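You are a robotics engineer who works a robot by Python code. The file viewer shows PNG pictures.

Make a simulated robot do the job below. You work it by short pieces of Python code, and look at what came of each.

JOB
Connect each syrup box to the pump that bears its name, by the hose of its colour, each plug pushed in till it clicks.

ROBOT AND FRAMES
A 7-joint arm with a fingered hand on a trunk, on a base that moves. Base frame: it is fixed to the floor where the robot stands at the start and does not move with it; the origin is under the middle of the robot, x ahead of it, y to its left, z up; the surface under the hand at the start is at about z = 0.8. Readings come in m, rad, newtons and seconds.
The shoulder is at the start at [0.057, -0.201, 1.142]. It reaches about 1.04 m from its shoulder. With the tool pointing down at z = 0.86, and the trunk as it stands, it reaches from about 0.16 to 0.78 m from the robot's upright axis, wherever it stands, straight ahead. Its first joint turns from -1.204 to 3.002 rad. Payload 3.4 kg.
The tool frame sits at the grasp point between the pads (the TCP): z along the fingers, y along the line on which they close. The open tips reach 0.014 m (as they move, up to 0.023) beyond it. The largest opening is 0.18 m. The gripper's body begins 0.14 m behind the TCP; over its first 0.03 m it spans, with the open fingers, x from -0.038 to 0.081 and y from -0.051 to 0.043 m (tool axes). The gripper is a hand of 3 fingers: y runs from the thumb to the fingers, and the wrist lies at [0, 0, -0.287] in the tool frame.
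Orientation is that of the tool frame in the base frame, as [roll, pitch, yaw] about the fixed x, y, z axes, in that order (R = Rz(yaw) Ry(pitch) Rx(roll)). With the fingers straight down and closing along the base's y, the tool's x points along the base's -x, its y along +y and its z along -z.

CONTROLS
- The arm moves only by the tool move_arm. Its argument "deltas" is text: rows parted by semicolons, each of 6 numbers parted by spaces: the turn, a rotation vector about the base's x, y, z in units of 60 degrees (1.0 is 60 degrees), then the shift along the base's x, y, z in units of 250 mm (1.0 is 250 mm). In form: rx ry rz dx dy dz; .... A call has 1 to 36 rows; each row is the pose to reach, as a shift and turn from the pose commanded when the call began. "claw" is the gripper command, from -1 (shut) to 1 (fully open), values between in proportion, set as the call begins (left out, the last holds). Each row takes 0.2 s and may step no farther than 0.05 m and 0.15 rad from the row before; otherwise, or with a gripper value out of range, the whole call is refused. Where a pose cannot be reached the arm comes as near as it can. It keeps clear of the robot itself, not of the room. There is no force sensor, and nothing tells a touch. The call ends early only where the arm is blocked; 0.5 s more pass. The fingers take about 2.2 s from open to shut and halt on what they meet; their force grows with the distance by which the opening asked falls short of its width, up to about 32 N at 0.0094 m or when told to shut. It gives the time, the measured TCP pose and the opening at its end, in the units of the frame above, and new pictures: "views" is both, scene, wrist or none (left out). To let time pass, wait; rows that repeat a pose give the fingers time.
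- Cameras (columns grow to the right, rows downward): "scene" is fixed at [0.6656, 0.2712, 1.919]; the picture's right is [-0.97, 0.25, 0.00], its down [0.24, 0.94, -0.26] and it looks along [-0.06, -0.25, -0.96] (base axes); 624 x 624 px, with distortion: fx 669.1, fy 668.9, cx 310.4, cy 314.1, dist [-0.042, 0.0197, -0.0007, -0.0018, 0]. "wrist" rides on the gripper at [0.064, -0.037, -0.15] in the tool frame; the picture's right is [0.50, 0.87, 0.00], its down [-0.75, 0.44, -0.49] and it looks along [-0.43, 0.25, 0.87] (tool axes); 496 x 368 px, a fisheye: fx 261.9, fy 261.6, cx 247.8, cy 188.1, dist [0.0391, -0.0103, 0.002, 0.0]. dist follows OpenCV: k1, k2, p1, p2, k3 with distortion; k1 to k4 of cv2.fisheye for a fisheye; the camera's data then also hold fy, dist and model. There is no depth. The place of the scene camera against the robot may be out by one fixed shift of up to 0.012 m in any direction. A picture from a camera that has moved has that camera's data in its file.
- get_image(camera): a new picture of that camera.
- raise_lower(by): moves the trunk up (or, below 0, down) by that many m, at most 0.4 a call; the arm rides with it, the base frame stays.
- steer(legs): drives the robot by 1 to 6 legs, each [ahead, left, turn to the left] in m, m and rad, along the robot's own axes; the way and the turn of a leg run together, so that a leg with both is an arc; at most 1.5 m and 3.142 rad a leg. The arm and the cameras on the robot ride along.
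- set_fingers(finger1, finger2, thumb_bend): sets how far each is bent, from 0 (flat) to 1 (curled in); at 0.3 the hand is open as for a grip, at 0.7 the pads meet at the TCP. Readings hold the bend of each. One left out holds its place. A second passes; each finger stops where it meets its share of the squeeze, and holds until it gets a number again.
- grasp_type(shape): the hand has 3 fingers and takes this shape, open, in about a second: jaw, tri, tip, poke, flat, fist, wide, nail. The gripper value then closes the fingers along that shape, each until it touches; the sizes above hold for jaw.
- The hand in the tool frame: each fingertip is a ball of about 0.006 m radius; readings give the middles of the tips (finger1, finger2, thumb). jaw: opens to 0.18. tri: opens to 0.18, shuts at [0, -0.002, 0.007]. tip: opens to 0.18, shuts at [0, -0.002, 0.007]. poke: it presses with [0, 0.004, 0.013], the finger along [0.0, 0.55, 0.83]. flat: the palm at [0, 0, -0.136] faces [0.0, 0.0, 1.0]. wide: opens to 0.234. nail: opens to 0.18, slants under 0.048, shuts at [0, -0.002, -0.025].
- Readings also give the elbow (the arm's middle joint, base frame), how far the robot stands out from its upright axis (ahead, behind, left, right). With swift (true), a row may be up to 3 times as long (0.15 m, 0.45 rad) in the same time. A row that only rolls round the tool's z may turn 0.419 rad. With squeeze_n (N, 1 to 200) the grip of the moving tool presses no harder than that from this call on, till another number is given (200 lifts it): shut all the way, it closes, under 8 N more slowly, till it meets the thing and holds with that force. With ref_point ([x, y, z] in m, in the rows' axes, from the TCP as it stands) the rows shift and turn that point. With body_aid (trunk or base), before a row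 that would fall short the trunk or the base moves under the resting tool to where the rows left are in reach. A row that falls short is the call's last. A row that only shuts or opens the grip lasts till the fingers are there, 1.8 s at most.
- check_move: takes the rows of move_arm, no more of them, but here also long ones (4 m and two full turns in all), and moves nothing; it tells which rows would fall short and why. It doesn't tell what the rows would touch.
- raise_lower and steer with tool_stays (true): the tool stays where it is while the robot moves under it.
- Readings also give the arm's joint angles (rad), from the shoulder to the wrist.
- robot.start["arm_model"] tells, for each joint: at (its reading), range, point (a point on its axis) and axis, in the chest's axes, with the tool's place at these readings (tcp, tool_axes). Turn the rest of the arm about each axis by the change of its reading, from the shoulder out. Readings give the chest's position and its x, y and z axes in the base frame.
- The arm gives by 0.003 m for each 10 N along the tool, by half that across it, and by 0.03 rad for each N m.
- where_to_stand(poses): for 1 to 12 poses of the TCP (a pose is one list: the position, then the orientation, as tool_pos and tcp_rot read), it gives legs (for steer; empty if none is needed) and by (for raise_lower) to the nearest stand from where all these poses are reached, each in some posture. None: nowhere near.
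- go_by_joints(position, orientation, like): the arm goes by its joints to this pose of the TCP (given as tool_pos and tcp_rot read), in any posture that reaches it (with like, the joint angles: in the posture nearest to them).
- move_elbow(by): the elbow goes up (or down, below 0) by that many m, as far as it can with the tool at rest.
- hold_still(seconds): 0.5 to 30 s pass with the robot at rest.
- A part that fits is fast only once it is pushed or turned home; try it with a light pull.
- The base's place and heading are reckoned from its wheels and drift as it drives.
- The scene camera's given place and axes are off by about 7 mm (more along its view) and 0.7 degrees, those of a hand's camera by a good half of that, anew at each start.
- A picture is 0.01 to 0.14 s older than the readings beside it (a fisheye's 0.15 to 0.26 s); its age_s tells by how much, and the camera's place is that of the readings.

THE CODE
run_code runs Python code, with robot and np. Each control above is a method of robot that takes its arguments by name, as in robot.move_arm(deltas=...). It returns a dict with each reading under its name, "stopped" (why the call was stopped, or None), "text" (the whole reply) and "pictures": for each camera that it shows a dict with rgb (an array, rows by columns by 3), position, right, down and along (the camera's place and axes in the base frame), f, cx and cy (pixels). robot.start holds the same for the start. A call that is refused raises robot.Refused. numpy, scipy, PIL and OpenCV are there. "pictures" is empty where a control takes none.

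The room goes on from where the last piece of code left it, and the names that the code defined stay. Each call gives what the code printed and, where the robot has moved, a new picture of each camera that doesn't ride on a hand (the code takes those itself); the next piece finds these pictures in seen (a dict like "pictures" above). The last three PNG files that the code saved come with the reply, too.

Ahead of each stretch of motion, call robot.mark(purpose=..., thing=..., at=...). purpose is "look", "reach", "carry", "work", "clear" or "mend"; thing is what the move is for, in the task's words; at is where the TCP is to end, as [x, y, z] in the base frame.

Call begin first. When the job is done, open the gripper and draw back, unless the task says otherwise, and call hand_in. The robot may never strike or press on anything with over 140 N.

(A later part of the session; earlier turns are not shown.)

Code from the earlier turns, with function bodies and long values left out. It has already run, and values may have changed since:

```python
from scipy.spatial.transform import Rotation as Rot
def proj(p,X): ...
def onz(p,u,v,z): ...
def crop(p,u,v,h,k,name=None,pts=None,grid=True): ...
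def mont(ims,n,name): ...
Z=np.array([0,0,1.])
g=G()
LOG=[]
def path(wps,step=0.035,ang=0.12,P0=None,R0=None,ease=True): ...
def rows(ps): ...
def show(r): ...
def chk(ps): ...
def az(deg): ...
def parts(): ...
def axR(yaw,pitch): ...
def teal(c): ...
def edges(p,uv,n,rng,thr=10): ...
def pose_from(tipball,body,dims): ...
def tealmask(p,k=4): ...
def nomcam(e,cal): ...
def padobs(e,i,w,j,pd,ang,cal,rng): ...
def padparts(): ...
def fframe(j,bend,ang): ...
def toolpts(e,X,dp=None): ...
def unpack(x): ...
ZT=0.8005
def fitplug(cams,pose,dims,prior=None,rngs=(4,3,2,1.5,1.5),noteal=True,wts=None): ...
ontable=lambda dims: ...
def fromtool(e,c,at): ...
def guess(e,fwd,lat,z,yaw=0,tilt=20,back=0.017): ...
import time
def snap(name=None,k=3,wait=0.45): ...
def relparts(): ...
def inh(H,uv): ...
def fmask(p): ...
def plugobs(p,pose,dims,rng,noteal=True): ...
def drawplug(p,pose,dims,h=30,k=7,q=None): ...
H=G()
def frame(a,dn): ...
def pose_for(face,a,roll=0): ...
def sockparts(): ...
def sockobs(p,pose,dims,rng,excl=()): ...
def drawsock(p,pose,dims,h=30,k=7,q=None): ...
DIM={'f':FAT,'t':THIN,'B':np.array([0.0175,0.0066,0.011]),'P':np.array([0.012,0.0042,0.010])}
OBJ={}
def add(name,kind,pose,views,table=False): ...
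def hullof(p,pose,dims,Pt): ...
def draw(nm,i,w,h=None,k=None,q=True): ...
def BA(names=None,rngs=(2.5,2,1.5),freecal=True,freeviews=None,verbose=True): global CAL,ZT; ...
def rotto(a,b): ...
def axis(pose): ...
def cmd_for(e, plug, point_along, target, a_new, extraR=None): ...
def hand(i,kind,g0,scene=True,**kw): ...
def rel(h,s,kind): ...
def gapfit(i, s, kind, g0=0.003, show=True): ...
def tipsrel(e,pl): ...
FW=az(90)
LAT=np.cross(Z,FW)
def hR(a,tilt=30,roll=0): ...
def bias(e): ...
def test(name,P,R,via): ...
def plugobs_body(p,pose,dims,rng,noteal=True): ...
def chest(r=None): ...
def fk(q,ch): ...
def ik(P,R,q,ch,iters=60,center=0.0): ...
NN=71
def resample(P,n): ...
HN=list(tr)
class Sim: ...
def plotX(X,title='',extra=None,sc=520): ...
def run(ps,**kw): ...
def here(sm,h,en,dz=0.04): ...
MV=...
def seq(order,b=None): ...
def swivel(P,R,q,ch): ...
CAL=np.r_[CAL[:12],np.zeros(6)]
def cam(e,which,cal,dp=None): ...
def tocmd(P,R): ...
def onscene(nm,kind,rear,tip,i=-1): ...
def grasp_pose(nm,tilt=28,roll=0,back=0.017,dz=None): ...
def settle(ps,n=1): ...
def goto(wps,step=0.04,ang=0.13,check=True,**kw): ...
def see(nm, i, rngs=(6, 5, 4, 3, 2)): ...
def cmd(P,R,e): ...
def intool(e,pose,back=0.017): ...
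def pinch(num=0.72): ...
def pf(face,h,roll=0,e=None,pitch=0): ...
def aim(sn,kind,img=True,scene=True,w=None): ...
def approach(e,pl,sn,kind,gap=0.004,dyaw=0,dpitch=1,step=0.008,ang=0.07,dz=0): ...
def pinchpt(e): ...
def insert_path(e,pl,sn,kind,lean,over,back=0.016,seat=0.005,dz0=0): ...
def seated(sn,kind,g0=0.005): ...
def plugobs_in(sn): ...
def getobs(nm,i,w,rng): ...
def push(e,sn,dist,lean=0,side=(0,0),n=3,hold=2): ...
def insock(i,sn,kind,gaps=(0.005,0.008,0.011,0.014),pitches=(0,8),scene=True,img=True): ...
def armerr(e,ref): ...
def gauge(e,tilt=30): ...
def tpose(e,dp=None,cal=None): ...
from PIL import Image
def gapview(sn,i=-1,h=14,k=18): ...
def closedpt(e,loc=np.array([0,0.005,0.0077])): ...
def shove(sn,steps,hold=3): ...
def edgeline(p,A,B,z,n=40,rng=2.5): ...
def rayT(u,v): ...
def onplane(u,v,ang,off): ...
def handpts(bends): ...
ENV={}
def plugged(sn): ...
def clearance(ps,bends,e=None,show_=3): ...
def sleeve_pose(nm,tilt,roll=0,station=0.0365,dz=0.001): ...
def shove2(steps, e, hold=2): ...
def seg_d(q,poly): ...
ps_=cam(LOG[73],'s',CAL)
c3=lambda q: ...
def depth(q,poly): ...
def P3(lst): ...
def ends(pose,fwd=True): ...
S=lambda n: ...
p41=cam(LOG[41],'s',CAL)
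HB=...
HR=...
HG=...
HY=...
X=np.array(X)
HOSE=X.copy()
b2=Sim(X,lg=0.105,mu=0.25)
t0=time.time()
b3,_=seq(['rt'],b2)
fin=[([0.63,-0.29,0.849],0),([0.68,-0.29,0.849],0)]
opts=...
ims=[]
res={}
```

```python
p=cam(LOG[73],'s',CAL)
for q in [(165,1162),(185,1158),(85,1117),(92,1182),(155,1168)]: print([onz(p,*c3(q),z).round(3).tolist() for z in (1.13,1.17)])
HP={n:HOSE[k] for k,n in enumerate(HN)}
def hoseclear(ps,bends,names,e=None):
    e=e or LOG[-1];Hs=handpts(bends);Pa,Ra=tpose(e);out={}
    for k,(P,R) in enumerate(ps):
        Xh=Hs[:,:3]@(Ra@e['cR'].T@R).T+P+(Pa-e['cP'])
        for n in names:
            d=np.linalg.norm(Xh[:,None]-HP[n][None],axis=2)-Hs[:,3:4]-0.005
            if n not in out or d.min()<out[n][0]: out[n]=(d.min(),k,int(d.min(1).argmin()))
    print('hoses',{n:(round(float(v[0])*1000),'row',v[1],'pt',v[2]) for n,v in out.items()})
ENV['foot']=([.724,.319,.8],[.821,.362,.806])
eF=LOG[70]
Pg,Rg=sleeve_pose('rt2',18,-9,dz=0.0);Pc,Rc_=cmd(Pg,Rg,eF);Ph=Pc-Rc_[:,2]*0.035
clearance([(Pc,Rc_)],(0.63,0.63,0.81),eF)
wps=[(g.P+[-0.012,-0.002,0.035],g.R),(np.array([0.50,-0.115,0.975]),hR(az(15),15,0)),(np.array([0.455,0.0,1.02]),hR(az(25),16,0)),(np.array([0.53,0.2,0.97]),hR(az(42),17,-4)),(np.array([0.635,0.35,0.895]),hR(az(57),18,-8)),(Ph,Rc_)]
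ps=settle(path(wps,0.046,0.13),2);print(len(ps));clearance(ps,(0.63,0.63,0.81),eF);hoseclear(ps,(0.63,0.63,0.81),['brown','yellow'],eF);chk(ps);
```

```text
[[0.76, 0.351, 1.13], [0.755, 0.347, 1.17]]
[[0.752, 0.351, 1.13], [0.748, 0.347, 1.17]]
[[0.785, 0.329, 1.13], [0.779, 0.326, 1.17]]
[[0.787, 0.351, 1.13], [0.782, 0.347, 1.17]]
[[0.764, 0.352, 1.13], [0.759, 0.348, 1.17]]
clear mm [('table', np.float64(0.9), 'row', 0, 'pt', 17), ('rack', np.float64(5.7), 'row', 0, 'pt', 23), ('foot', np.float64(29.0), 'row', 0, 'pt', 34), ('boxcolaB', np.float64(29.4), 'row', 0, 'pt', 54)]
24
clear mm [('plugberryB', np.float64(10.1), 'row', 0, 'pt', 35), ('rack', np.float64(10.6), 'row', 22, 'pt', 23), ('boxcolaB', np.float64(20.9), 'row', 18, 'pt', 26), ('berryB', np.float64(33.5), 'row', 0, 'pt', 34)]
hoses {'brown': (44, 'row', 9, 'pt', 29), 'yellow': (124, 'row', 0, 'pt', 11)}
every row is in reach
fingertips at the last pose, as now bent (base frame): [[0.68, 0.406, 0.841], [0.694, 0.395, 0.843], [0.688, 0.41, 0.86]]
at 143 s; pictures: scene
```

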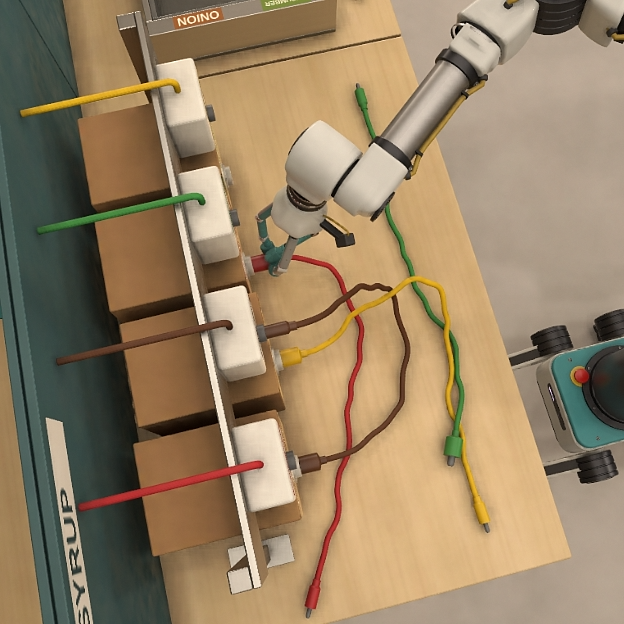

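```python
robot.mark(purpose='clear',thing='red hose plug in BERRY box',at=[0.614,-0.118,0.892])
g.last=robot.set_fingers(finger1=0.63,finger2=0.63,thumb_bend=0.81);show(g.last)
robot.mark(purpose='reach',thing='red hose, thin plug',at=Pc.round(3).tolist())
run(ps)
e=snap('w.png',2);i=len(LOG)-1
see('rt2',i);BA(['rt2'],freecal=False,freeviews=[i])
mont([draw('rt2',i,'w',42,6)],1,'a.png')
```

```text
t 144.2 P [ 0.6249 -0.1168  0.8586] err mm [-1.5447 -1.0566  1.8996] rot err [ 0.0026 -0.0024 -0.0004] stop None 
  bend [0.63, 0.63, 0.81] tips [[0.0192, 0.0126, 0.0076], [-0.0185, 0.0119, 0.0073], [-0.0002, 0.0183, -0.0047]] w 0.0086 
  q [1.475, 0.869, -1.717, 1.489, 1.381, -1.098, 0.529] elbow [0.2147, -0.2518, 1.2221]
t 150.3 P [0.6792 0.3913 0.8462] err mm [-1.7505 -1.8953  1.4436] rot err [ 0.0058  0.0021 -0.0056] stop None 
  bend [0.63, 0.63, 0.81] tips [[0.0193, 0.0109, 0.0073], [-0.0185, 0.0119, 0.0073], [-0.0002, 0.0183, -0.0047]] w 0.0091 
  q [1.408, -0.147, -1.717, 0.78, 1.384, -1.026, -0.086] elbow [0.3147, 0.1104, 1.19]
snap 74 cam in tool [ 0.062  -0.0361 -0.1503]
fit [0.7174 0.4297 0.8082] [61.126 -0.13 ] n [55] rms 0.34
rt2 moved by [ 0.8 -3.8 -0.1]
rms px 0.40772718684215625 130
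74 [ 0.0002  0.0005  0.0006 -0.0012  0.001  -0.0004]
rt2 [0.7151 0.4303 0.8087] [61.1 -0.4] sd [0.4 0.5 0.5] [0.4 0.8]
at 150 s; pictures: scene, w.png, a.png
```

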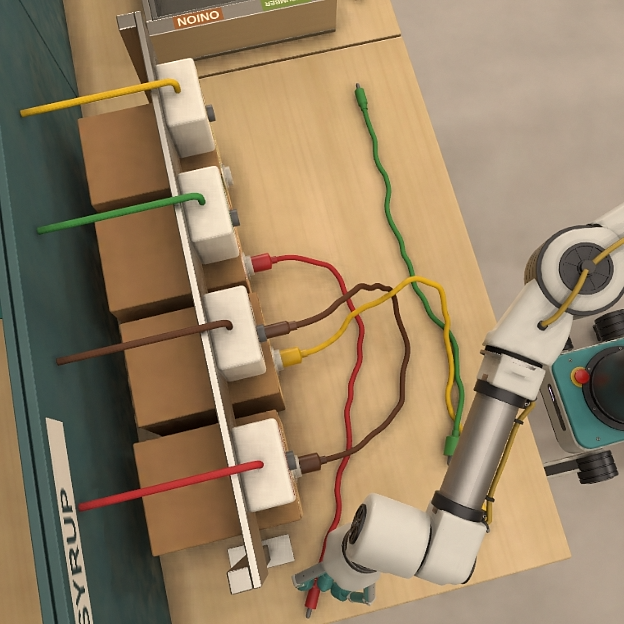

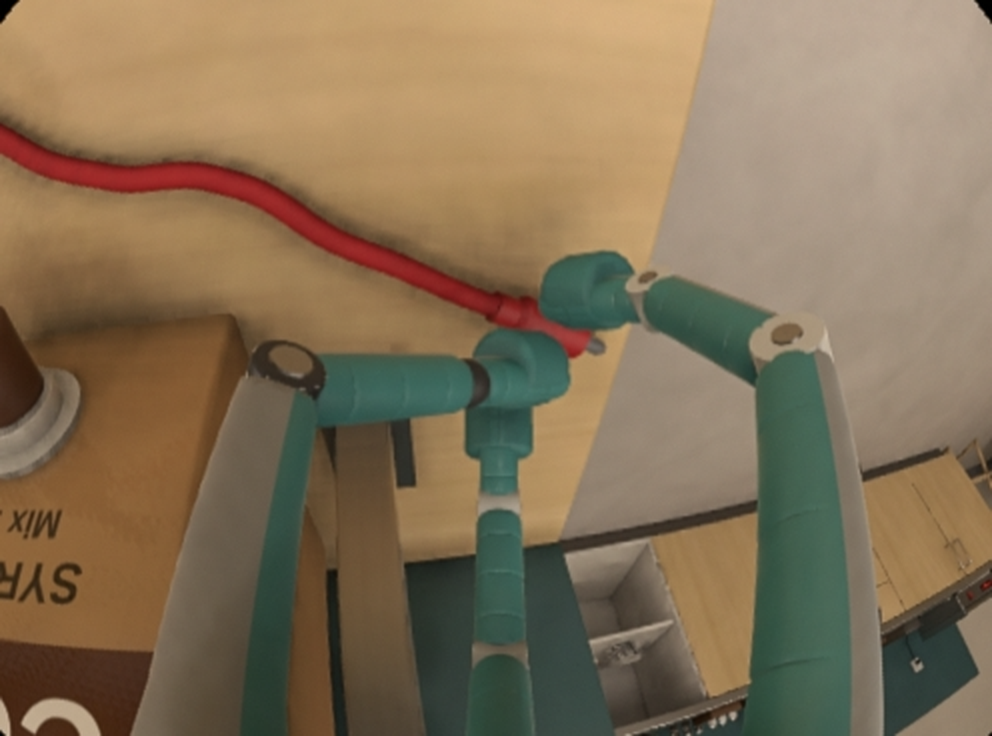

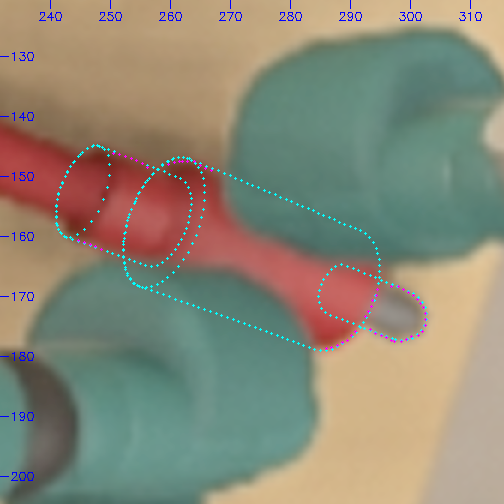

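```python
def grab(nm,tilt,roll,station,dz,e):
    k=OBJ[nm]['kind']
    Pg,Rg=sleeve_pose(nm,tilt,roll,station=station,dz=dz);Pc,Rc_=cmd(Pg,Rg,e)
    run(settle(path([(Pc,Rc_)],0.015,0.1),2))
    e=snap();ps0=OBJ[nm]['pose'].copy();tipsrel(e,ps0);im0=draw(nm,len(LOG)-1,'w',42,6)
    T=((toolpts(e,[0,0.007,0.0072])-ps0[:3])@axR(*ps0[3:]))[0];print('first contact point',(T*1000).round(1))
    if abs(T[1])<0.0035 and -0.003<T[2]<0.0035 and -0.040<T[0]<-0.034:
        pinch(0.72)
        e=snap('w.png',2);i=len(LOG)-1;ps0[:3]-=axis(ps0)*0.004
        D=DIM[k];pl,_=fitplug([cam(e,'w',CAL)],ps0,D,prior=lambda x:np.r_[(x[2]-axis(x)[2]*0.03-(ZT+D[0]))/0.0004,x[4]/0.15],rngs=(5,4,3,2,1.5))
        add('h%d'%i,k,pl,[(i,'w')]);tipsrel(e,pl);H.c,H.a=intool(e,pl)
        mont([im0,draw('h%d'%i,i,'w',42,6)],2,'a.png')
    else: mont([im0],1,'a.png');print('NOT CLOSED')
    return e
e=grab('rt2',18,-9,0.0362,-0.0003,e)
```

```text
t 151.7 P [0.6903 0.3956 0.8174] err mm [-1.3214 -1.6266  4.9447] rot err [ 0.0072  0.006  -0.0001] stop None 
  bend [0.63, 0.63, 0.81] tips [[0.0193, 0.0109, 0.0073], [-0.0185, 0.0119, 0.0073], [-0.0002, 0.0183, -0.0047]] w 0.009 
  q [1.356, -0.361, -1.756, 0.33, 1.548, -0.976, -0.365] elbow [0.2806, 0.1859, 1.1745]
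snap 75 cam in tool [ 0.0639 -0.0369 -0.15  ]
tips in plug frame mm [[-33.0, 18.4, 1.0], [-31.9, -18.9, 7.1], [-29.7, 1.3, 17.5]] radial [18.4 20.2 17.6]
first contact point [-36.7  -0.8   2.8]
t 152.8 P [0.6907 0.3969 0.8175] err mm [-0.9214 -0.3266  5.0447] rot err [ 0.0062  0.0042 -0.0001] stop None 
  bend [0.7, 0.68, 0.81] tips [[0.0054, 0.0023, 0.0064], [-0.0122, 0.0005, 0.0077], [-0.0002, 0.0183, -0.0047]] w 0.0058 
  q [1.356, -0.361, -1.756, 0.332, 1.548, -0.977, -0.363] elbow [0.2808, 0.1873, 1.1749]
snap 76 cam in tool [ 0.0634 -0.0384 -0.151 ]
fit [0.702  0.4233 0.822 ] [90.2698 27.0869] n [35] rms 1.14
tips in plug frame mm [[-28.9, 10.8, 1.9], [-37.1, -4.0, 7.2], [-13.7, 2.3, 12.3]] radial [11.   8.2 12.5]
in tool: fwd 0.0178 lat -0.0010 z 0.0082 | yaw -20.9 tilt -15.6
at 153 s; pictures: scene, w.png, a.png
```

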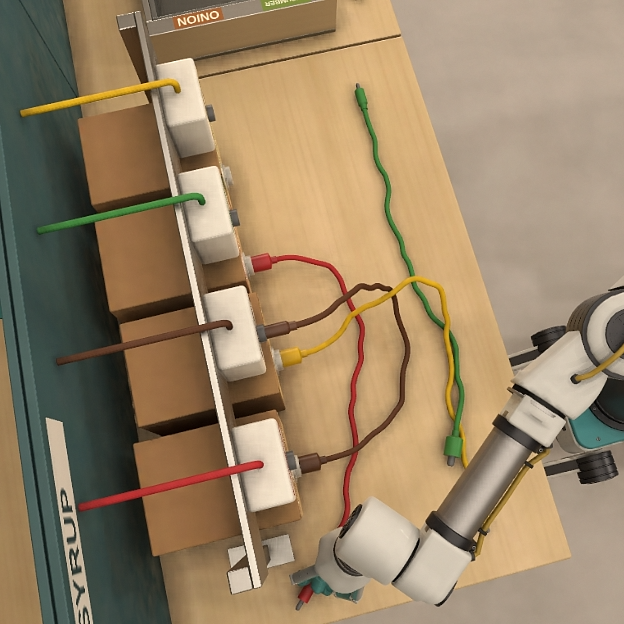

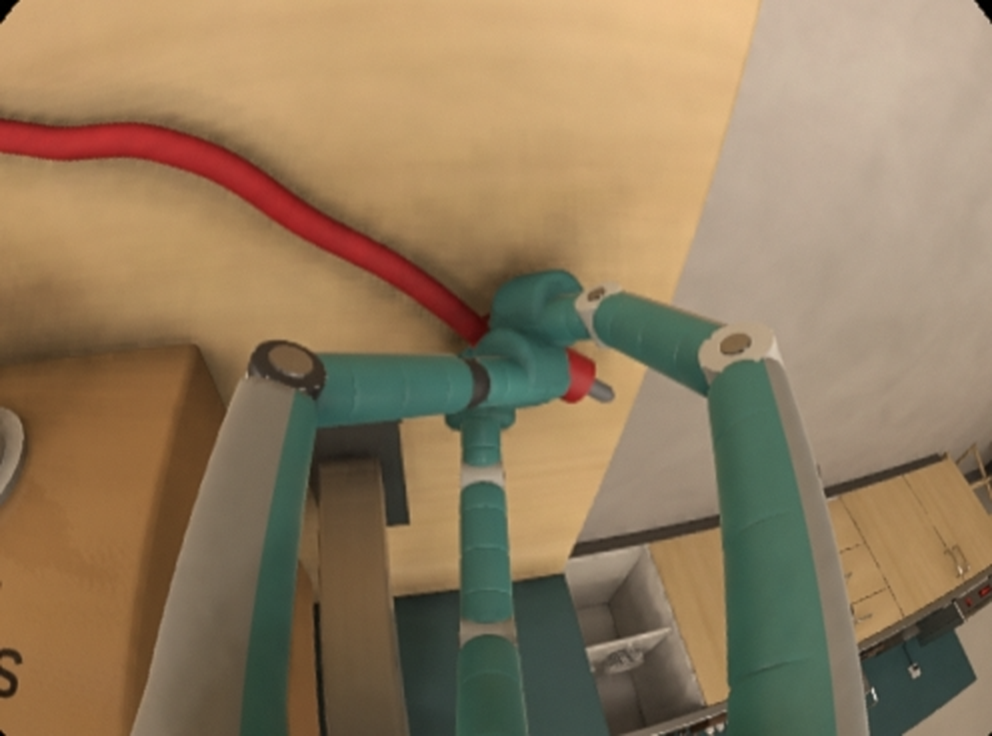

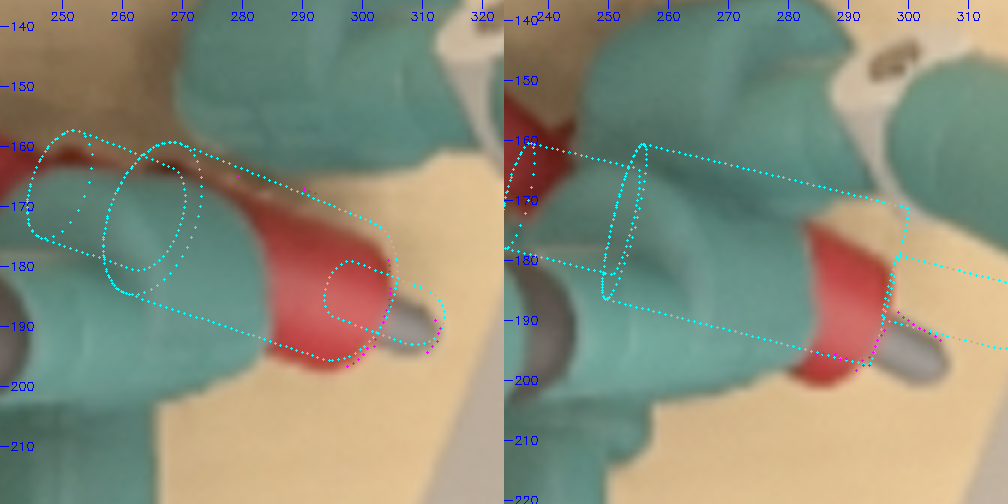

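```python
def score(pose,kind,views):
    add('tmp_',kind,pose,views);sc=0;D=DIM[kind]
    for i,w in views:
        A,n,q=getobs('tmp_',i,w,1.5)
        if len(A)>1:rs=((proj(cam(LOG[i],w,CAL),(A@D)@axR(*pose[3:]).T+pose[:3])-q)*n).sum(1);sc+=np.exp(-0.5*(rs/0.5)**2).sum()
    del OBJ['tmp_'];return sc
import io,contextlib
def findplug(i,kind,yaws=(-10,0,10),tilts=(2,12),sts=(0.034,0.038),zp=0.0105):
    e=LOG[i];P,R=tpose(e);pv=e['tips'][:2].mean(0);best=None;D=DIM[kind]
    def pr(x):
        a=axis(x)@R;c=(x[:3]-P)@R;st=(c-pv)@a;q=c-a*st
        return np.r_[(q[2]-zp)/0.0015,(q[0]-pv[0])/0.002]
    for y in yaws:
      for t in tilts:
        for st in sts:
            at=(FW*np.cos(np.radians(t))+Z*np.sin(np.radians(t)))*np.cos(np.radians(y))+LAT*np.sin(np.radians(y))
            g0=fromtool(e,np.r_[pv[:2],zp]+at*st,at)
            with contextlib.redirect_stdout(io.StringIO()): pp,_=fitplug([cam(e,'w',CAL)],g0,D,prior=pr,rngs=(4,3,2,1.5))
            sc=score(pp,kind,[(i,'w')])
            if best is None or sc>best[0]:best=(sc,pp)
    print('score',round(best[0]));pl=best[1];add('h%d'%i,kind,pl,[(i,'w')]);tipsrel(e,pl);H.c,H.a=intool(e,pl);return pl
i=76;pl=findplug(i,'t');print(pl[:3],np.degrees(pl[3:]))
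mont([draw('h%d'%i,i,'w',42,6),draw('h%d'%i,i,'s',21,12)],2,'a.png')
```

```text
score 66
tips in plug frame mm [[-36.7, 8.6, 4.0], [-37.2, -9.1, 5.0], [-22.5, 5.8, 18.2]] radial [ 9.4 10.4 19.1]
in tool: fwd 0.0203 lat 0.0035 z 0.0148 | yaw 3.2 tilt 9.7
[0.7175 0.424  0.8121] [59.3826  8.6489]
at 153 s; pictures: a.png
```

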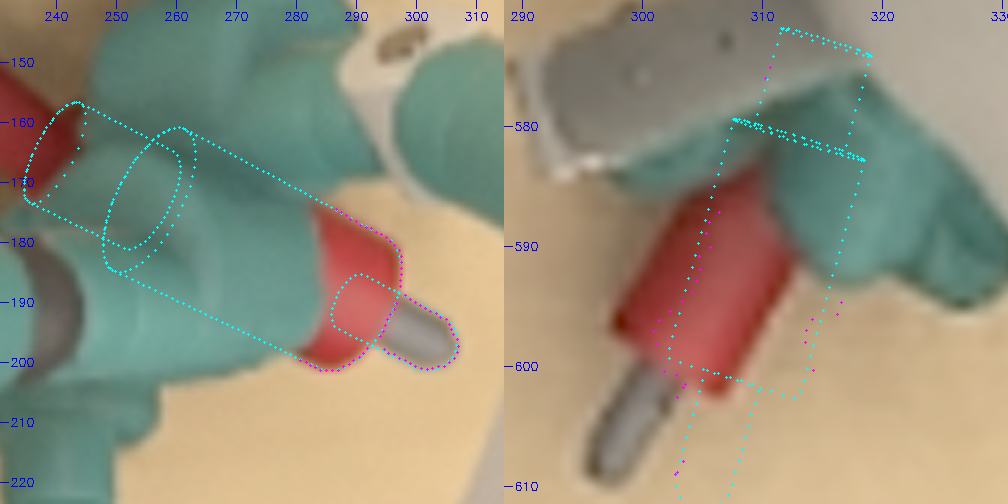

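```python
g.last=robot.hold_still(seconds=0.5);show(g.last)
e=snap('w.png',2);i=len(LOG)-1
pl=findplug(i,'t',yaws=(0,10,20));print(pl[:3],np.degrees(pl[3:]))
mont([draw('h%d'%i,i,'w',42,6),draw('h%d'%i,i,'s',21,12)],2,'a.png')
```

```text
t 153.5 P [0.6909 0.3964 0.8171] err mm [-0.7214 -0.8266  4.6447] rot err [ 0.0044  0.0029 -0.0023] stop None 
  bend [0.71, 0.68, 0.81] tips [[0.0021, 0.0051, 0.0039], [-0.0138, -0.0016, 0.0076], [-0.0002, 0.0183, -0.0047]] w 0.0028 
  q [1.356, -0.361, -1.756, 0.332, 1.548, -0.976, -0.365] elbow [0.282, 0.1902, 1.174]
snap 77 cam in tool [ 0.0634 -0.0382 -0.1514]
score 51
tips in plug frame mm [[-37.9, 7.6, 7.1], [-37.2, -9.8, 3.9], [-27.1, 10.8, 18.2]] radial [10.3 10.5 21.2]
in tool: fwd 0.0197 lat 0.0119 z 0.0156 | yaw 22.0 tilt 13.7
[0.7291 0.4157 0.8118] [39.9783  7.2225]
at 154 s; pictures: scene, w.png, a.png
```

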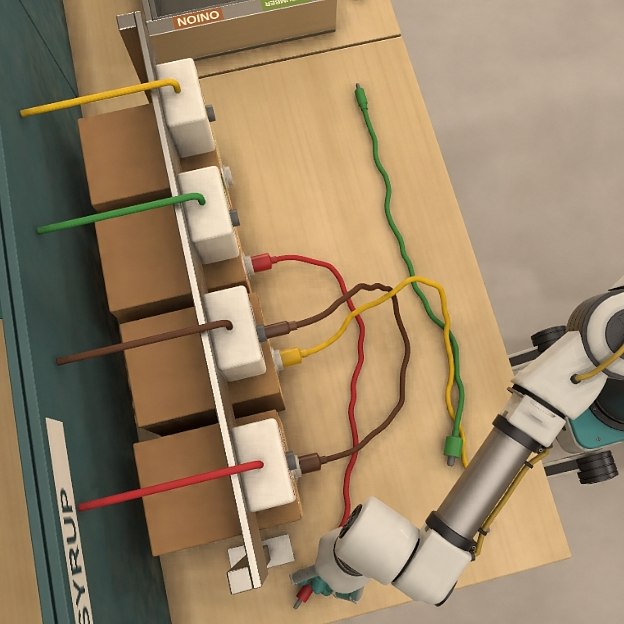

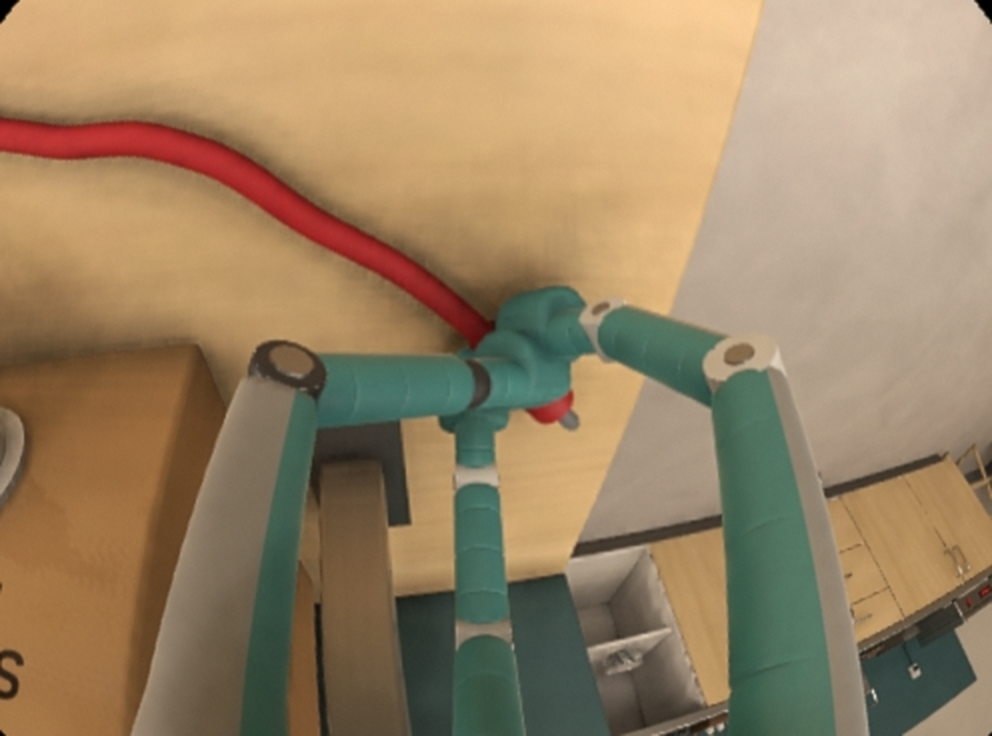

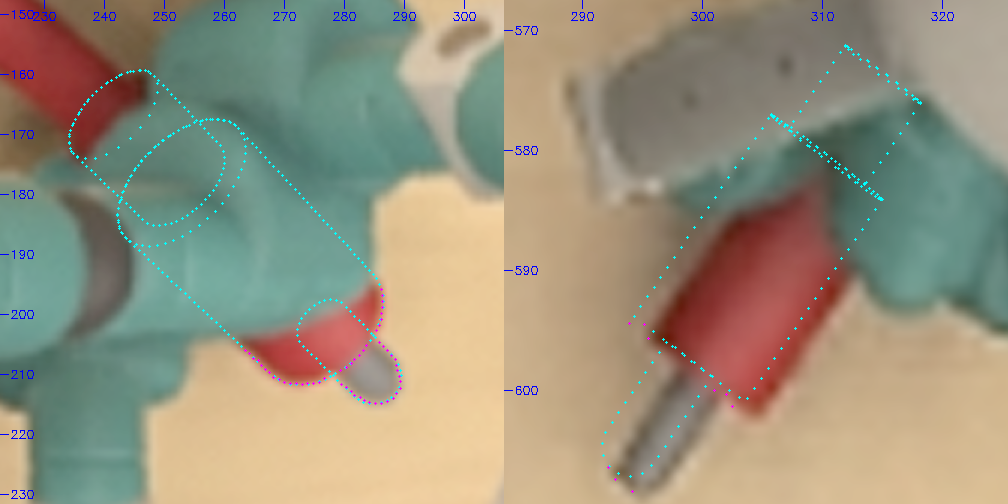

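```python
for dz in (0.0,-0.003,-0.006,-0.012,-0.02):
    print(dz,robot.check_move(deltas=rows([(g.P+[0,0,dz],g.R)]))['text'].split('\n')[0])
print({k:g.last[k] for k in ('trunk travel left (down, up)','chest position','chest axes','robot x, y, heading','stands out')})
print(robot.start['arm_model'])
```

```text
0.0 every row is in reach
-0.003 every row is in reach
-0.006 every row is in reach
-0.012 would fall short: row 1 (row 1: the arm is stretched; short by 0.007 m and 0.0 rad; the last pose is in reach with the trunk moved by -0.15 m; with body_aid the robot looks for a place from which the rows are in reach)
-0.02 would fall short: row 1 (row 1: the arm is stretched; short by 0.014 m and 0.0 rad; the last pose is in reach with the trunk moved by -0.15 m; with body_aid the robot looks for a place from which the rows are in reach)
{'trunk travel left (down, up)': [-0.369, 0.173], 'chest position': [-0.0717, 0.2211, 1.2611], 'chest axes': [[0.9995, 0.0031, -0.0305], [-0.003, 1.0, 0.0007], [0.0305, -0.0006, 0.9995]], 'robot x, y, heading': [-0.0833, 0.2232, 0.001], 'stands out': [0.819, 0.281, 0.257, 0.278]}
{'at': [2.33926, -0.34296, -1.1863, 0.94038, 2.01516, -2.00922, -0.06754], 'range': [[-1.15192, 2.96706], [-0.40143, 2.56563], [-2.56563, 2.56563], [0.03491, 2.51327], [-2.86234, 2.86234], [-2.00713, 2.00713], [-3.00197, 3.00197]], 'point': [[0.0161, -0.1259, 0.0003], [0.0161, -0.2008, 0.0003], [0.094, -0.1619, 0.0761], [0.2602, -0.0433, 0.2547], [0.2875, 0.0516, 0.3194], [0.3546, 0.2654, 0.4314], [0.3617, 0.2654, 0.3769]], 'axis': [[0.0, -1.0, 0.0002], [0.6975, -0.0001, -0.7166], [0.6748, 0.3364, 0.6568], [-0.5562, -0.3531, 0.7523], [0.006, 0.9035, 0.4285], [0.9894, -0.0674, 0.1285], [0.1287, -0.0004, -0.9917]], 'slides': [False, False, False, False, False, False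, False], 'tcp': [0.3916, 0.2653, 0.1466], 'tool_axes': [[-0.9917, -0.0001, -0.1287], [-0.0001, 1.0, -0.0004], [0.1287, -0.0004, -0.9917]]}
at 154 s; pictures: scene
```

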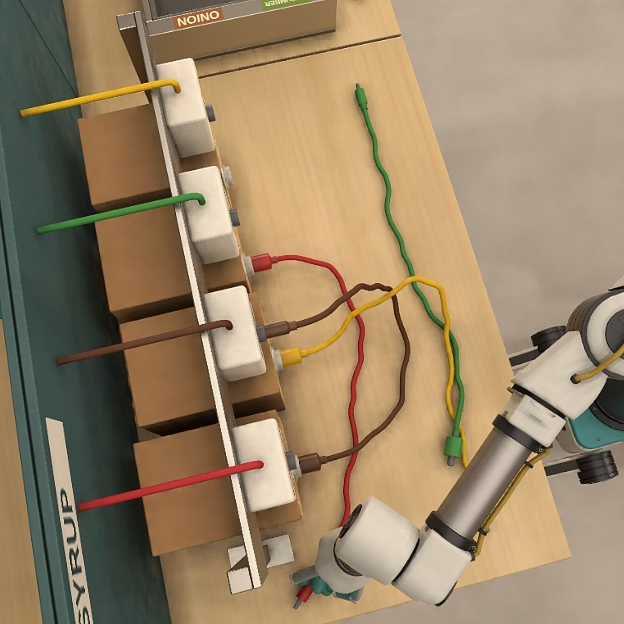

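```python
robot.mark(purpose='mend',thing='red hose, thin plug: straighten the grip',at=g.P.round(3).tolist())
pinch(0.693)
g.last=robot.hold_still(seconds=0.5);show(g.last)
e=snap('w.png',2);i=len(LOG)-1
pl=findplug(i,'t',yaws=(0,10,20));print(pl[:3],np.degrees(pl[3:]))
mont([draw('h%d'%i,i,'w',42,6),draw('h%d'%i,i,'s',21,12)],2,'a.png')
```

```text
t 154.9 P [0.691  0.3968 0.8172] err mm [-0.6214 -0.4266  4.7447] rot err [ 0.0066  0.0028 -0.001 ] stop None 
  bend [0.71, 0.67, 0.81] tips [[0.0019, 0.0045, 0.0035], [-0.016, -0.0039, 0.0082], [-0.0002, 0.0183, -0.0047]] w 0.0024 
  q [1.356, -0.361, -1.756, 0.332, 1.548, -0.976, -0.363] elbow [0.282, 0.1902, 1.174]
t 155.4 P [0.6911 0.3943 0.8167] err mm [-0.5214 -2.9266  4.2447] rot err [ 0.0054  0.0047 -0.0003] stop None 
  bend [0.7, 0.68, 0.81] tips [[0.0037, 0.0077, 0.0034], [-0.0111, 0.0002, 0.0057], [-0.0002, 0.0183, -0.0047]] w 0.0002 
  q [1.356, -0.36, -1.756, 0.332, 1.546, -0.977, -0.365] elbow [0.2793, 0.1843, 1.1745]
snap 78 cam in tool [ 0.0649 -0.0362 -0.1509]
score 66
tips in plug frame mm [[-43.5, 6.6, 8.8], [-46.9, -9.7, 7.0], [-34.5, 6.1, 19.3]] radial [11.1 12.  20.3]
in tool: fwd 0.0295 lat 0.0074 z 0.0185 | yaw 12.7 tilt 13.4
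[0.7283 0.4278 0.8107] [49.4153  6.2517]
at 156 s; pictures: scene, w.png, a.png
```

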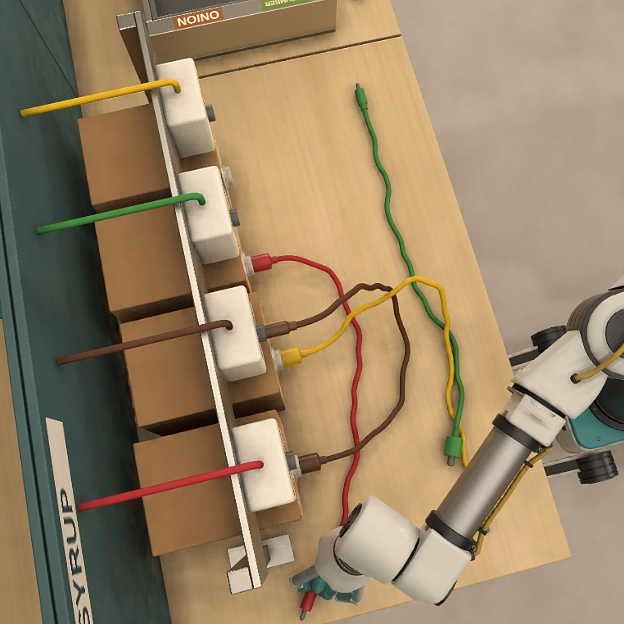

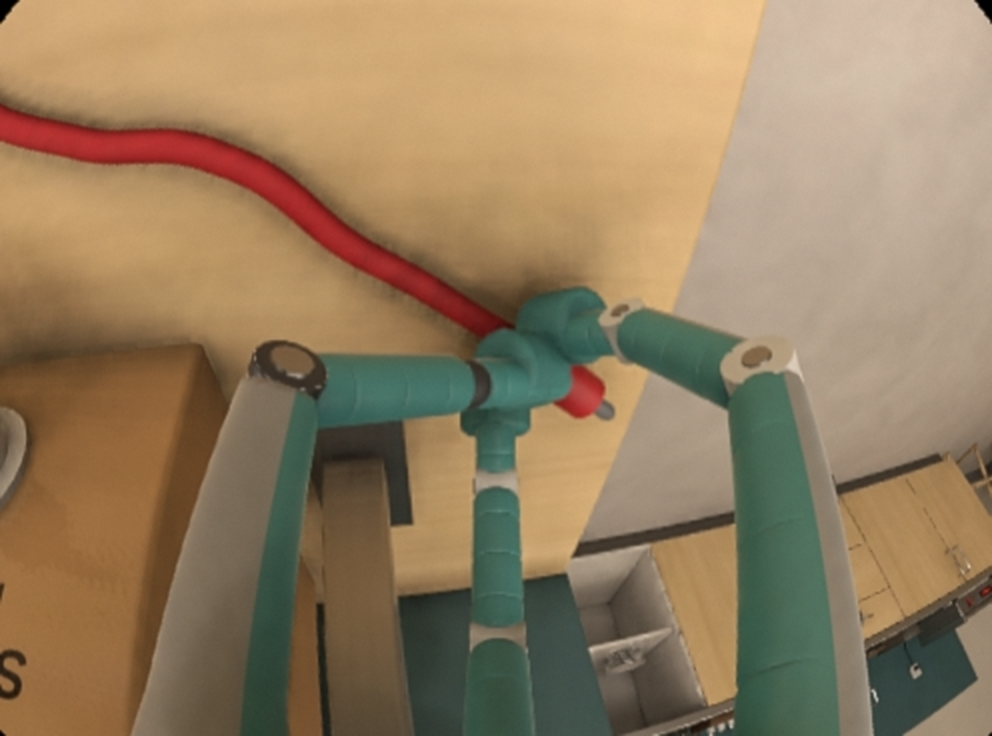

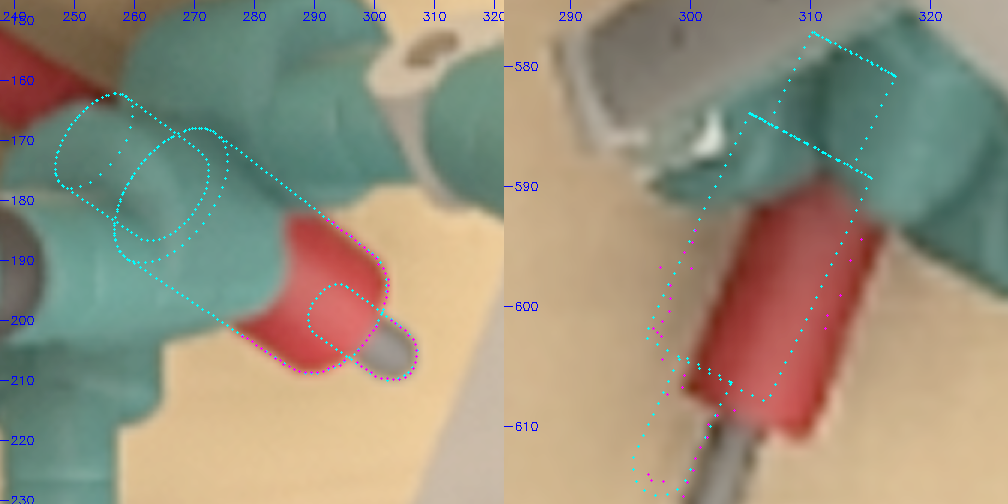

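```python
robot.mark(purpose='mend',thing='red hose, thin plug: grip anew',at=[0.698,0.399,0.814])
g.last=robot.set_fingers(finger1=0.625,finger2=0.625,thumb_bend=0.82);show(g.last)
r=robot.raise_lower(by=-0.05,tool_stays=True);g.last=r;show(r);print(r['text'][:300]);print(r['chest position'])
e=snap('w.png',2);i=len(LOG)-1
Image.fromarray(crop(cam(e,'s',CAL),310,595,28,9)).save('a.png')
```

```text
t 157.3 P [0.6902 0.3964 0.8163] err mm [-1.4214 -0.8266  3.8447] rot err [ 0.0054  0.0047 -0.0003] stop None 
  bend [0.62, 0.62, 0.82] tips [[0.0211, 0.0126, 0.0072], [-0.0206, 0.0128, 0.0084], [0.0003, 0.0215, -0.0063]] w 0.0116 
  q [1.356, -0.361, -1.756, 0.332, 1.546, -0.976, -0.363] elbow [0.2812, 0.1865, 1.1687]
t 158.1 P [0.6899 0.3964 0.8163] err mm [-1.7214 -0.8266  3.8447] rot err [ 0.0075  0.0024 -0.0008] stop None 
  bend [0.62, 0.62, 0.82] tips [[0.0211, 0.0126, 0.0072], [-0.0206, 0.0128, 0.0084], [0.0003, 0.0215, -0.0063]] w 0.0116 
  q [1.36, -0.417, -1.794, 0.216, 1.628, -0.979, -0.435] elbow [0.2717, 0.2085, 1.1673]
time: 158.1
tool_pos: [0.6899, 0.3964, 0.8163]
tcp_rot: [2.826, 0.157, 2.64]
grip_width: 0.0116
shape: fingers
bend: [0.62, 0.62, 0.82]
fingertips: [[0.0211, 0.0126, 0.0072], [-0.0206, 0.0128, 0.0084], [0.0003, 0.0215, -0.0063]]
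joint angles: [1.36, -0.417, -1.794, 0.216, 1.628, -0.979, -0.435]
elbo
[-0.071, 0.2212, 1.258]
snap 79 cam in tool [ 0.063  -0.0369 -0.1509]
at 158 s; pictures: scene, w.png, a.png
```

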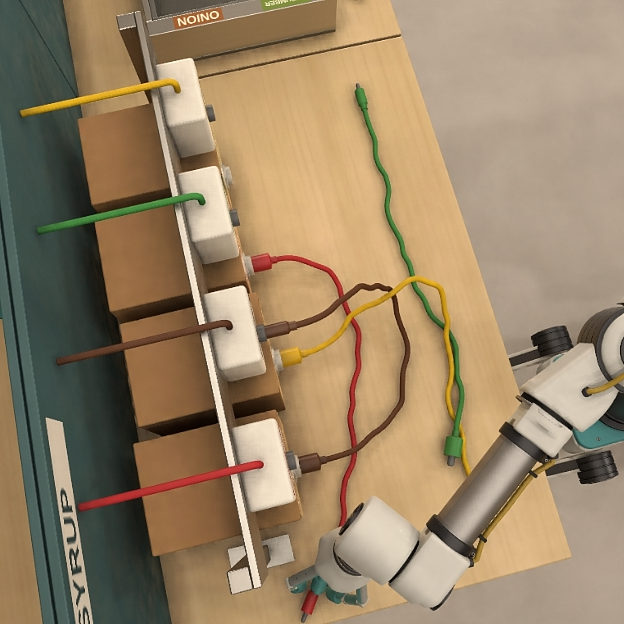

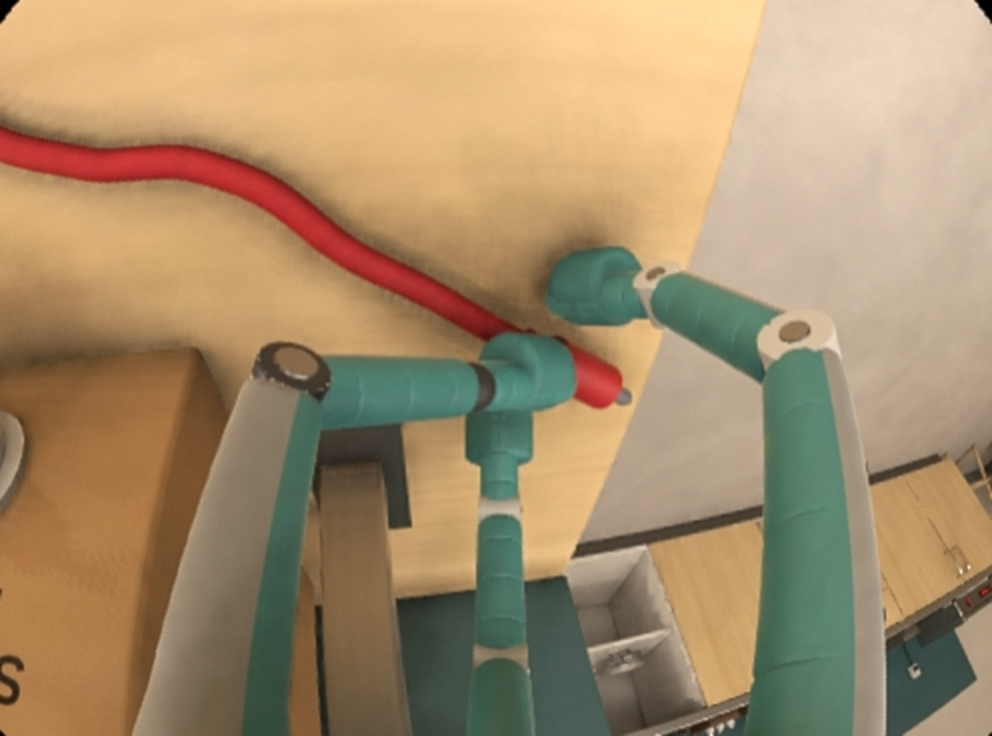

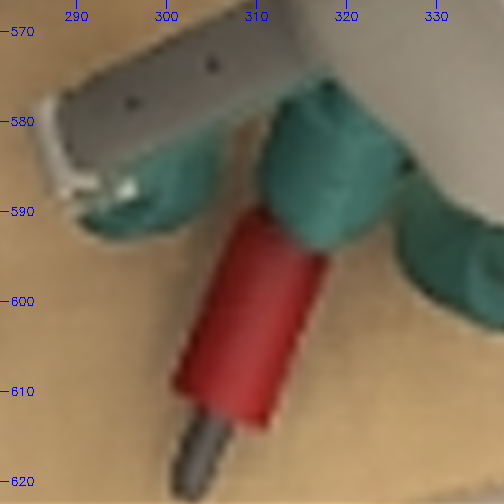

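```python
print(r['text'])
onscene('rt3','t',(314,591),(302,622),79)
OBJ['rt3']['pose'],_=fitplug([cam(e,'s',CAL)],OBJ['rt3']['pose'],DIM['t'],ontable(DIM['t']),rngs=(3,2,1.5))
see('rt3',79);BA(['rt3'],freecal=False,freeviews=[79]);tipsrel(e,S('rt3'))
mont([draw('rt3',79,'w',42,6),draw('rt3',79,'s',21,12)],2,'a.png')
def p6(P,R): return list(np.round(P,4))+list(np.round(Rot.from_matrix(R).as_euler('xyz'),4))
Pg,Rg=sleeve_pose('rt3',17,-6,station=0.0362,dz=0.0)
A=p6(*cmd(Pg,Rg,LOG[74]));A=[float(x) for x in A];print(A)
print(robot.where_to_stand(poses=[A])['text'])
print(robot.check_move(deltas='0 0 0 0 0 0')['text'])
```

```text
time: 158.1
tool_pos: [0.6899, 0.3964, 0.8163]
tcp_rot: [2.826, 0.157, 2.64]
grip_width: 0.0116
shape: fingers
bend: [0.62, 0.62, 0.82]
fingertips: [[0.0211, 0.0126, 0.0072], [-0.0206, 0.0128, 0.0084], [0.0003, 0.0215, -0.0063]]
joint angles: [1.36, -0.417, -1.794, 0.216, 1.628, -0.979, -0.435]
elbow: [0.2717, 0.2085, 1.1673]
out of reach, approached as far as the arm can: row 1
trunk travel left (down, up): [-0.365, 0.178]
robot x, y, heading: [-0.0833, 0.2232, 0.001]
stands out: [0.826, 0.281, 0.257, 0.279]
chest position: [-0.071, 0.2212, 1.258]
chest axes: [[0.9995, 0.003, -0.0326], [-0.003, 1.0, 0.0005], [0.0326, -0.0004, 0.9995]]
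fit [0.724  0.4389 0.8083] [53.7878  0.0273] n [61] rms 0.27
fit [0.7248 0.4365 0.8082] [54.6624 -0.2472] n [92] rms 0.37
rt3 moved by [ 0.8 -2.4 -0.1]
rms px 0.30716279176992894 153
79 [ 0.      0.0001  0.0006 -0.001   0.0013 -0.0002]
rt3 [0.7233 0.4376 0.8084] [54.2 -0.9] sd [0.4 0.5 0.4] [0.5 0.8]
tips in plug frame mm [[-43.8, 21.1, 0.1], [-38.2, -19.9, 5.5], [-37.6, 3.6, 18.8]] radial [21.1 20.6 19.1]
[0.6955, 0.4075, 0.8129, 2.8482, 0.1108, 2.5216]
legs: [[0.075, 0.075, 0.0]]
by: -0.2
every row is in reach
fingertips at the last pose, as now bent (base frame): [[0.678, 0.416, 0.811], [0.715, 0.397, 0.817], [0.696, 0.411, 0.829]]
at 158 s; pictures: scene, a.png
```

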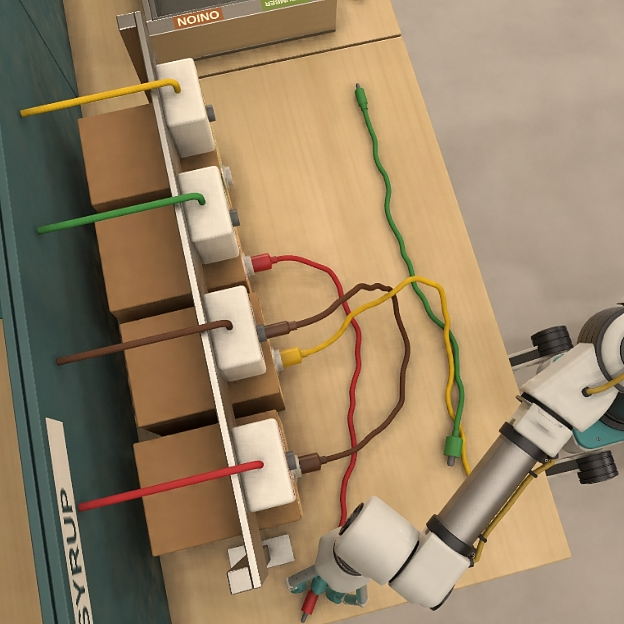

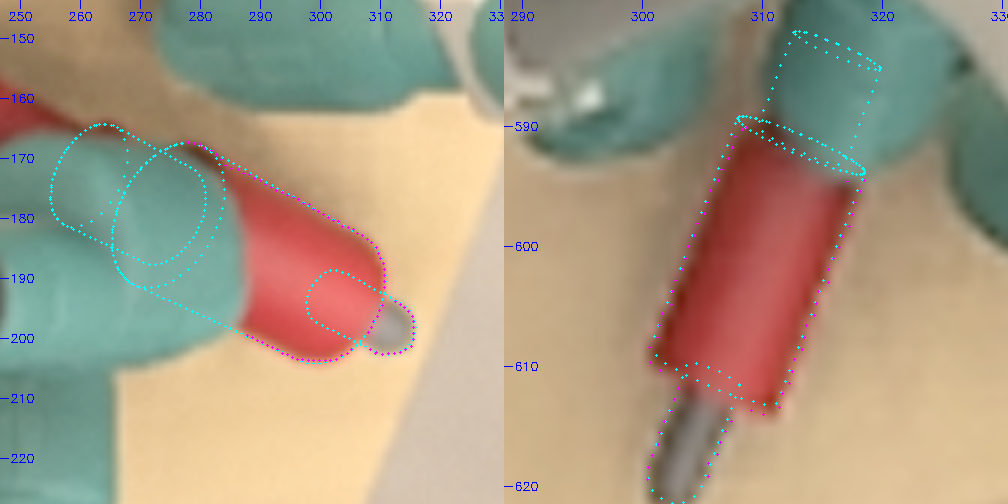

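```python
print(g.P+np.array(g.last['fingertips'])@g.R.T)
cp,cR=chest()
def pumpP(sn,t): return S(sn)[:3]+[-0.03,0.004,0.012],hR(az(0),t,0)
poses={'rt':cmd(*sleeve_pose('rt3',17,-6),LOG[74]),'berryP0':pumpP('berryP',0),'berryP12':pumpP('berryP',12),'gf':sleeve_pose('gf2',20,0),'gf mid':(np.array([0.41,0.1,1.03]),hR(az(15),14,0)),'gf mid2':(np.array([0.42,-0.08,1.03]),hR(az(-10),14,0)),'greenB':(S('greenB')[:3]+[-0.035,0,0.01],hR(az(8),14,0)),'gt':sleeve_pose('gt2',17,0),'greenP0':pumpP('greenP',0),'yt':sleeve_pose('yt2',17,0),'lemonP0':pumpP('lemonP',0),'lemonP12':pumpP('lemonP',12)}
for sh in ([0.06,0,0],[0.075,0.02,0]):
    print(sh)
    for k,(P,R) in poses.items():
        q0=np.array([1.5,0.4,-1.65,1.3,1.4,-1.3,1.0-np.arctan2(R[1,1],R[0,1])])
        q,er,mg=ik(P,R,q0,(cp+sh,cR),center=0.05);print('  ',k,round(er,4),q.round(2),'margin',mg.min().round(2))
```

```text
[[0.6806 0.4194 0.8061]
 [0.7171 0.4001 0.8118]
 [0.6985 0.4146 0.8248]]
[0.06, 0, 0]
   rt 0.0 [ 1.32 -0.12 -1.64  0.92  1.22 -1.1   0.15] margin 0.28
   berryP0 0.0 [ 1.79  0.2  -1.64  1.2   1.76 -1.61  1.01] margin 0.4
   berryP12 0.0 [ 1.78  0.32 -1.63  1.52  1.55 -1.5   1.2 ] margin 0.51
   gf 0.0 [ 1.18  0.75 -1.7   2.27  0.9  -1.16  0.51] margin 0.24
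   gf mid 0.0 [ 1.75  0.96 -1.6   2.54  1.47 -1.5   1.33] margin -0.03
   gf mid2 0.0 [ 1.74  1.36 -1.59  2.5   1.45 -1.56  1.31] margin 0.01
   greenB 0.0 [ 1.39  1.07 -1.58  1.34  1.48 -1.11  0.15] margin 0.89
   gt 0.0 [ 1.3   1.46 -1.75  1.87  1.11 -1.28  2.16] margin 0.64
   greenP0 0.0 [ 1.81  0.76 -1.68  1.32  1.71 -1.65  0.56] margin 0.36
   yt 0.0 [ 1.25  0.43 -1.68  2.02  1.17 -1.19  0.02] margin 0.49
   lemonP0 0.0 [ 1.79  0.81 -1.67  0.93  1.65 -1.68  0.13] margin 0.33
   lemonP12 0.0 [ 1.75  1.03 -1.58  1.32  1.55 -1.5   0.29] margin 0.5
[0.075, 0.02, 0]
   rt 0.0 [ 1.32 -0.01 -1.65  1.09  1.18 -1.11  0.23] margin 0.39
   berryP0 0.0 [ 1.8   0.28 -1.64  1.32  1.76 -1.6   1.05] margin 0.4
   berryP12 0.0 [ 1.79  0.39 -1.63  1.61  1.55 -1.5   1.23] margin 0.5
   gf 0.0 [ 1.16  0.81 -1.7   2.33  0.87 -1.15  0.5 ] margin 0.18
   gf mid 0.0 [ 1.75  1.03 -1.59  2.59  1.47 -1.5   1.31] margin -0.08
   gf mid2 0.0 [ 1.73  1.44 -1.57  2.52  1.45 -1.56  1.26] margin -0.01
   greenB 0.0 [ 1.39  1.11 -1.58  1.35  1.49 -1.11  0.12] margin 0.9
   gt 0.0 [ 1.3   1.5  -1.76  1.87  1.11 -1.25  2.12] margin 0.65
   greenP0 0.0 [ 1.82  0.82 -1.68  1.37  1.71 -1.65  0.55] margin 0.36
   yt 0.0 [ 1.24  0.49 -1.68  2.09  1.14 -1.2   0.04] margin 0.42
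   lemonP0 0.0 [ 1.79  0.86 -1.67  0.98  1.65 -1.68  0.12] margin 0.33
   lemonP12 0.0 [ 1.75  1.08 -1.57  1.34  1.55 -1.51  0.26] margin 0.5
at 158 s; pictures: none, as the robot has not moved
```

```python
run([(g.P+[0,0,0.010],g.R),(g.P+[0,0,0.02],g.R)])
r=robot.steer(legs=[[0.05,0,0]],tool_stays=True);g.last=r;show(r);print(r['robot x, y, heading'],r['chest position'],[l for l in r['text'].split('\n') if 'reach' in l or 'short' in l])
t=robot.check_move(deltas='0 0 0 0 0 0')['text'];print(t);print(g.P+np.array(g.last['fingertips'])@g.R.T)
e=snap('w.png',2);i=len(LOG)-1
see('rt3',i);BA(['rt3'],freecal=False,freeviews=[i,79]);tipsrel(e,S('rt3'))
mont([draw('rt3',i,'w',42,6),draw('rt3',i,'s',21,12)],2,'a.png')
```

```text
t 160.6 P [0.6881 0.3972 0.8361] err mm [-3.5214 -0.0266  3.6447] rot err [ 0.0034 -0.0011  0.0009] stop None 
  bend [0.62, 0.62, 0.82] tips [[0.0211, 0.0126, 0.0072], [-0.0206, 0.0128, 0.0084], [0.0003, 0.0215, -0.0063]] w 0.0116 
  q [1.255, -0.269, -1.248, 0.559, 0.976, -1.152, -0.284] elbow [0.2899, 0.1531, 1.1456]
t 162.2 P [0.6888 0.3955 0.8382] err mm [-2.8214 -1.7266  5.7447] rot err [ 0.0029 -0.0019 -0.0011] stop None 
  bend [0.62, 0.62, 0.82] tips [[0.0211, 0.0126, 0.0072], [-0.0206, 0.0128, 0.0084], [0.0003, 0.0215, -0.0063]] w 0.0116 
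  q [1.133, -0.08, -1.237, 1.044, 0.836, -1.307, -0.051] elbow [0.3414, 0.0837, 1.0992]
[-0.0337, 0.2222, -0.002] [-0.0215, 0.2229, 1.2596] []
every row is in reach
fingertips at the last pose, as now bent (base frame): [[0.678, 0.418, 0.831], [0.715, 0.4, 0.837], [0.696, 0.414, 0.849]]
[[0.6806 0.4194 0.8261]
 [0.7171 0.4001 0.8318]
 [0.6985 0.4146 0.8448]]
snap 80 cam in tool [ 0.0652 -0.038  -0.1508]
fit [0.7239 0.4357 0.8082] [54.0736 -0.1262] n [60] rms 0.35
rt3 moved by [ 0.6 -1.9 -0.2]
rms px 0.3462817149545109 213
80 [ 0.0002  0.0002  0.0007 -0.0007  0.001   0.    ]
79 [-0.      0.0001  0.0002 -0.001   0.0007 -0.0004]
rt3 [0.7227 0.4365 0.8087] [54.1 -0.7] sd [0.4 0.4 0.4] [0.4 0.6]
tips in plug frame mm [[-44.7, 21.9, 21.6], [-39.1, -19.0, 27.3], [-38.4, 4.6, 40.4]] radial [30.8 33.3 40.7]
at 162 s; pictures: scene, w.png, a.png
```

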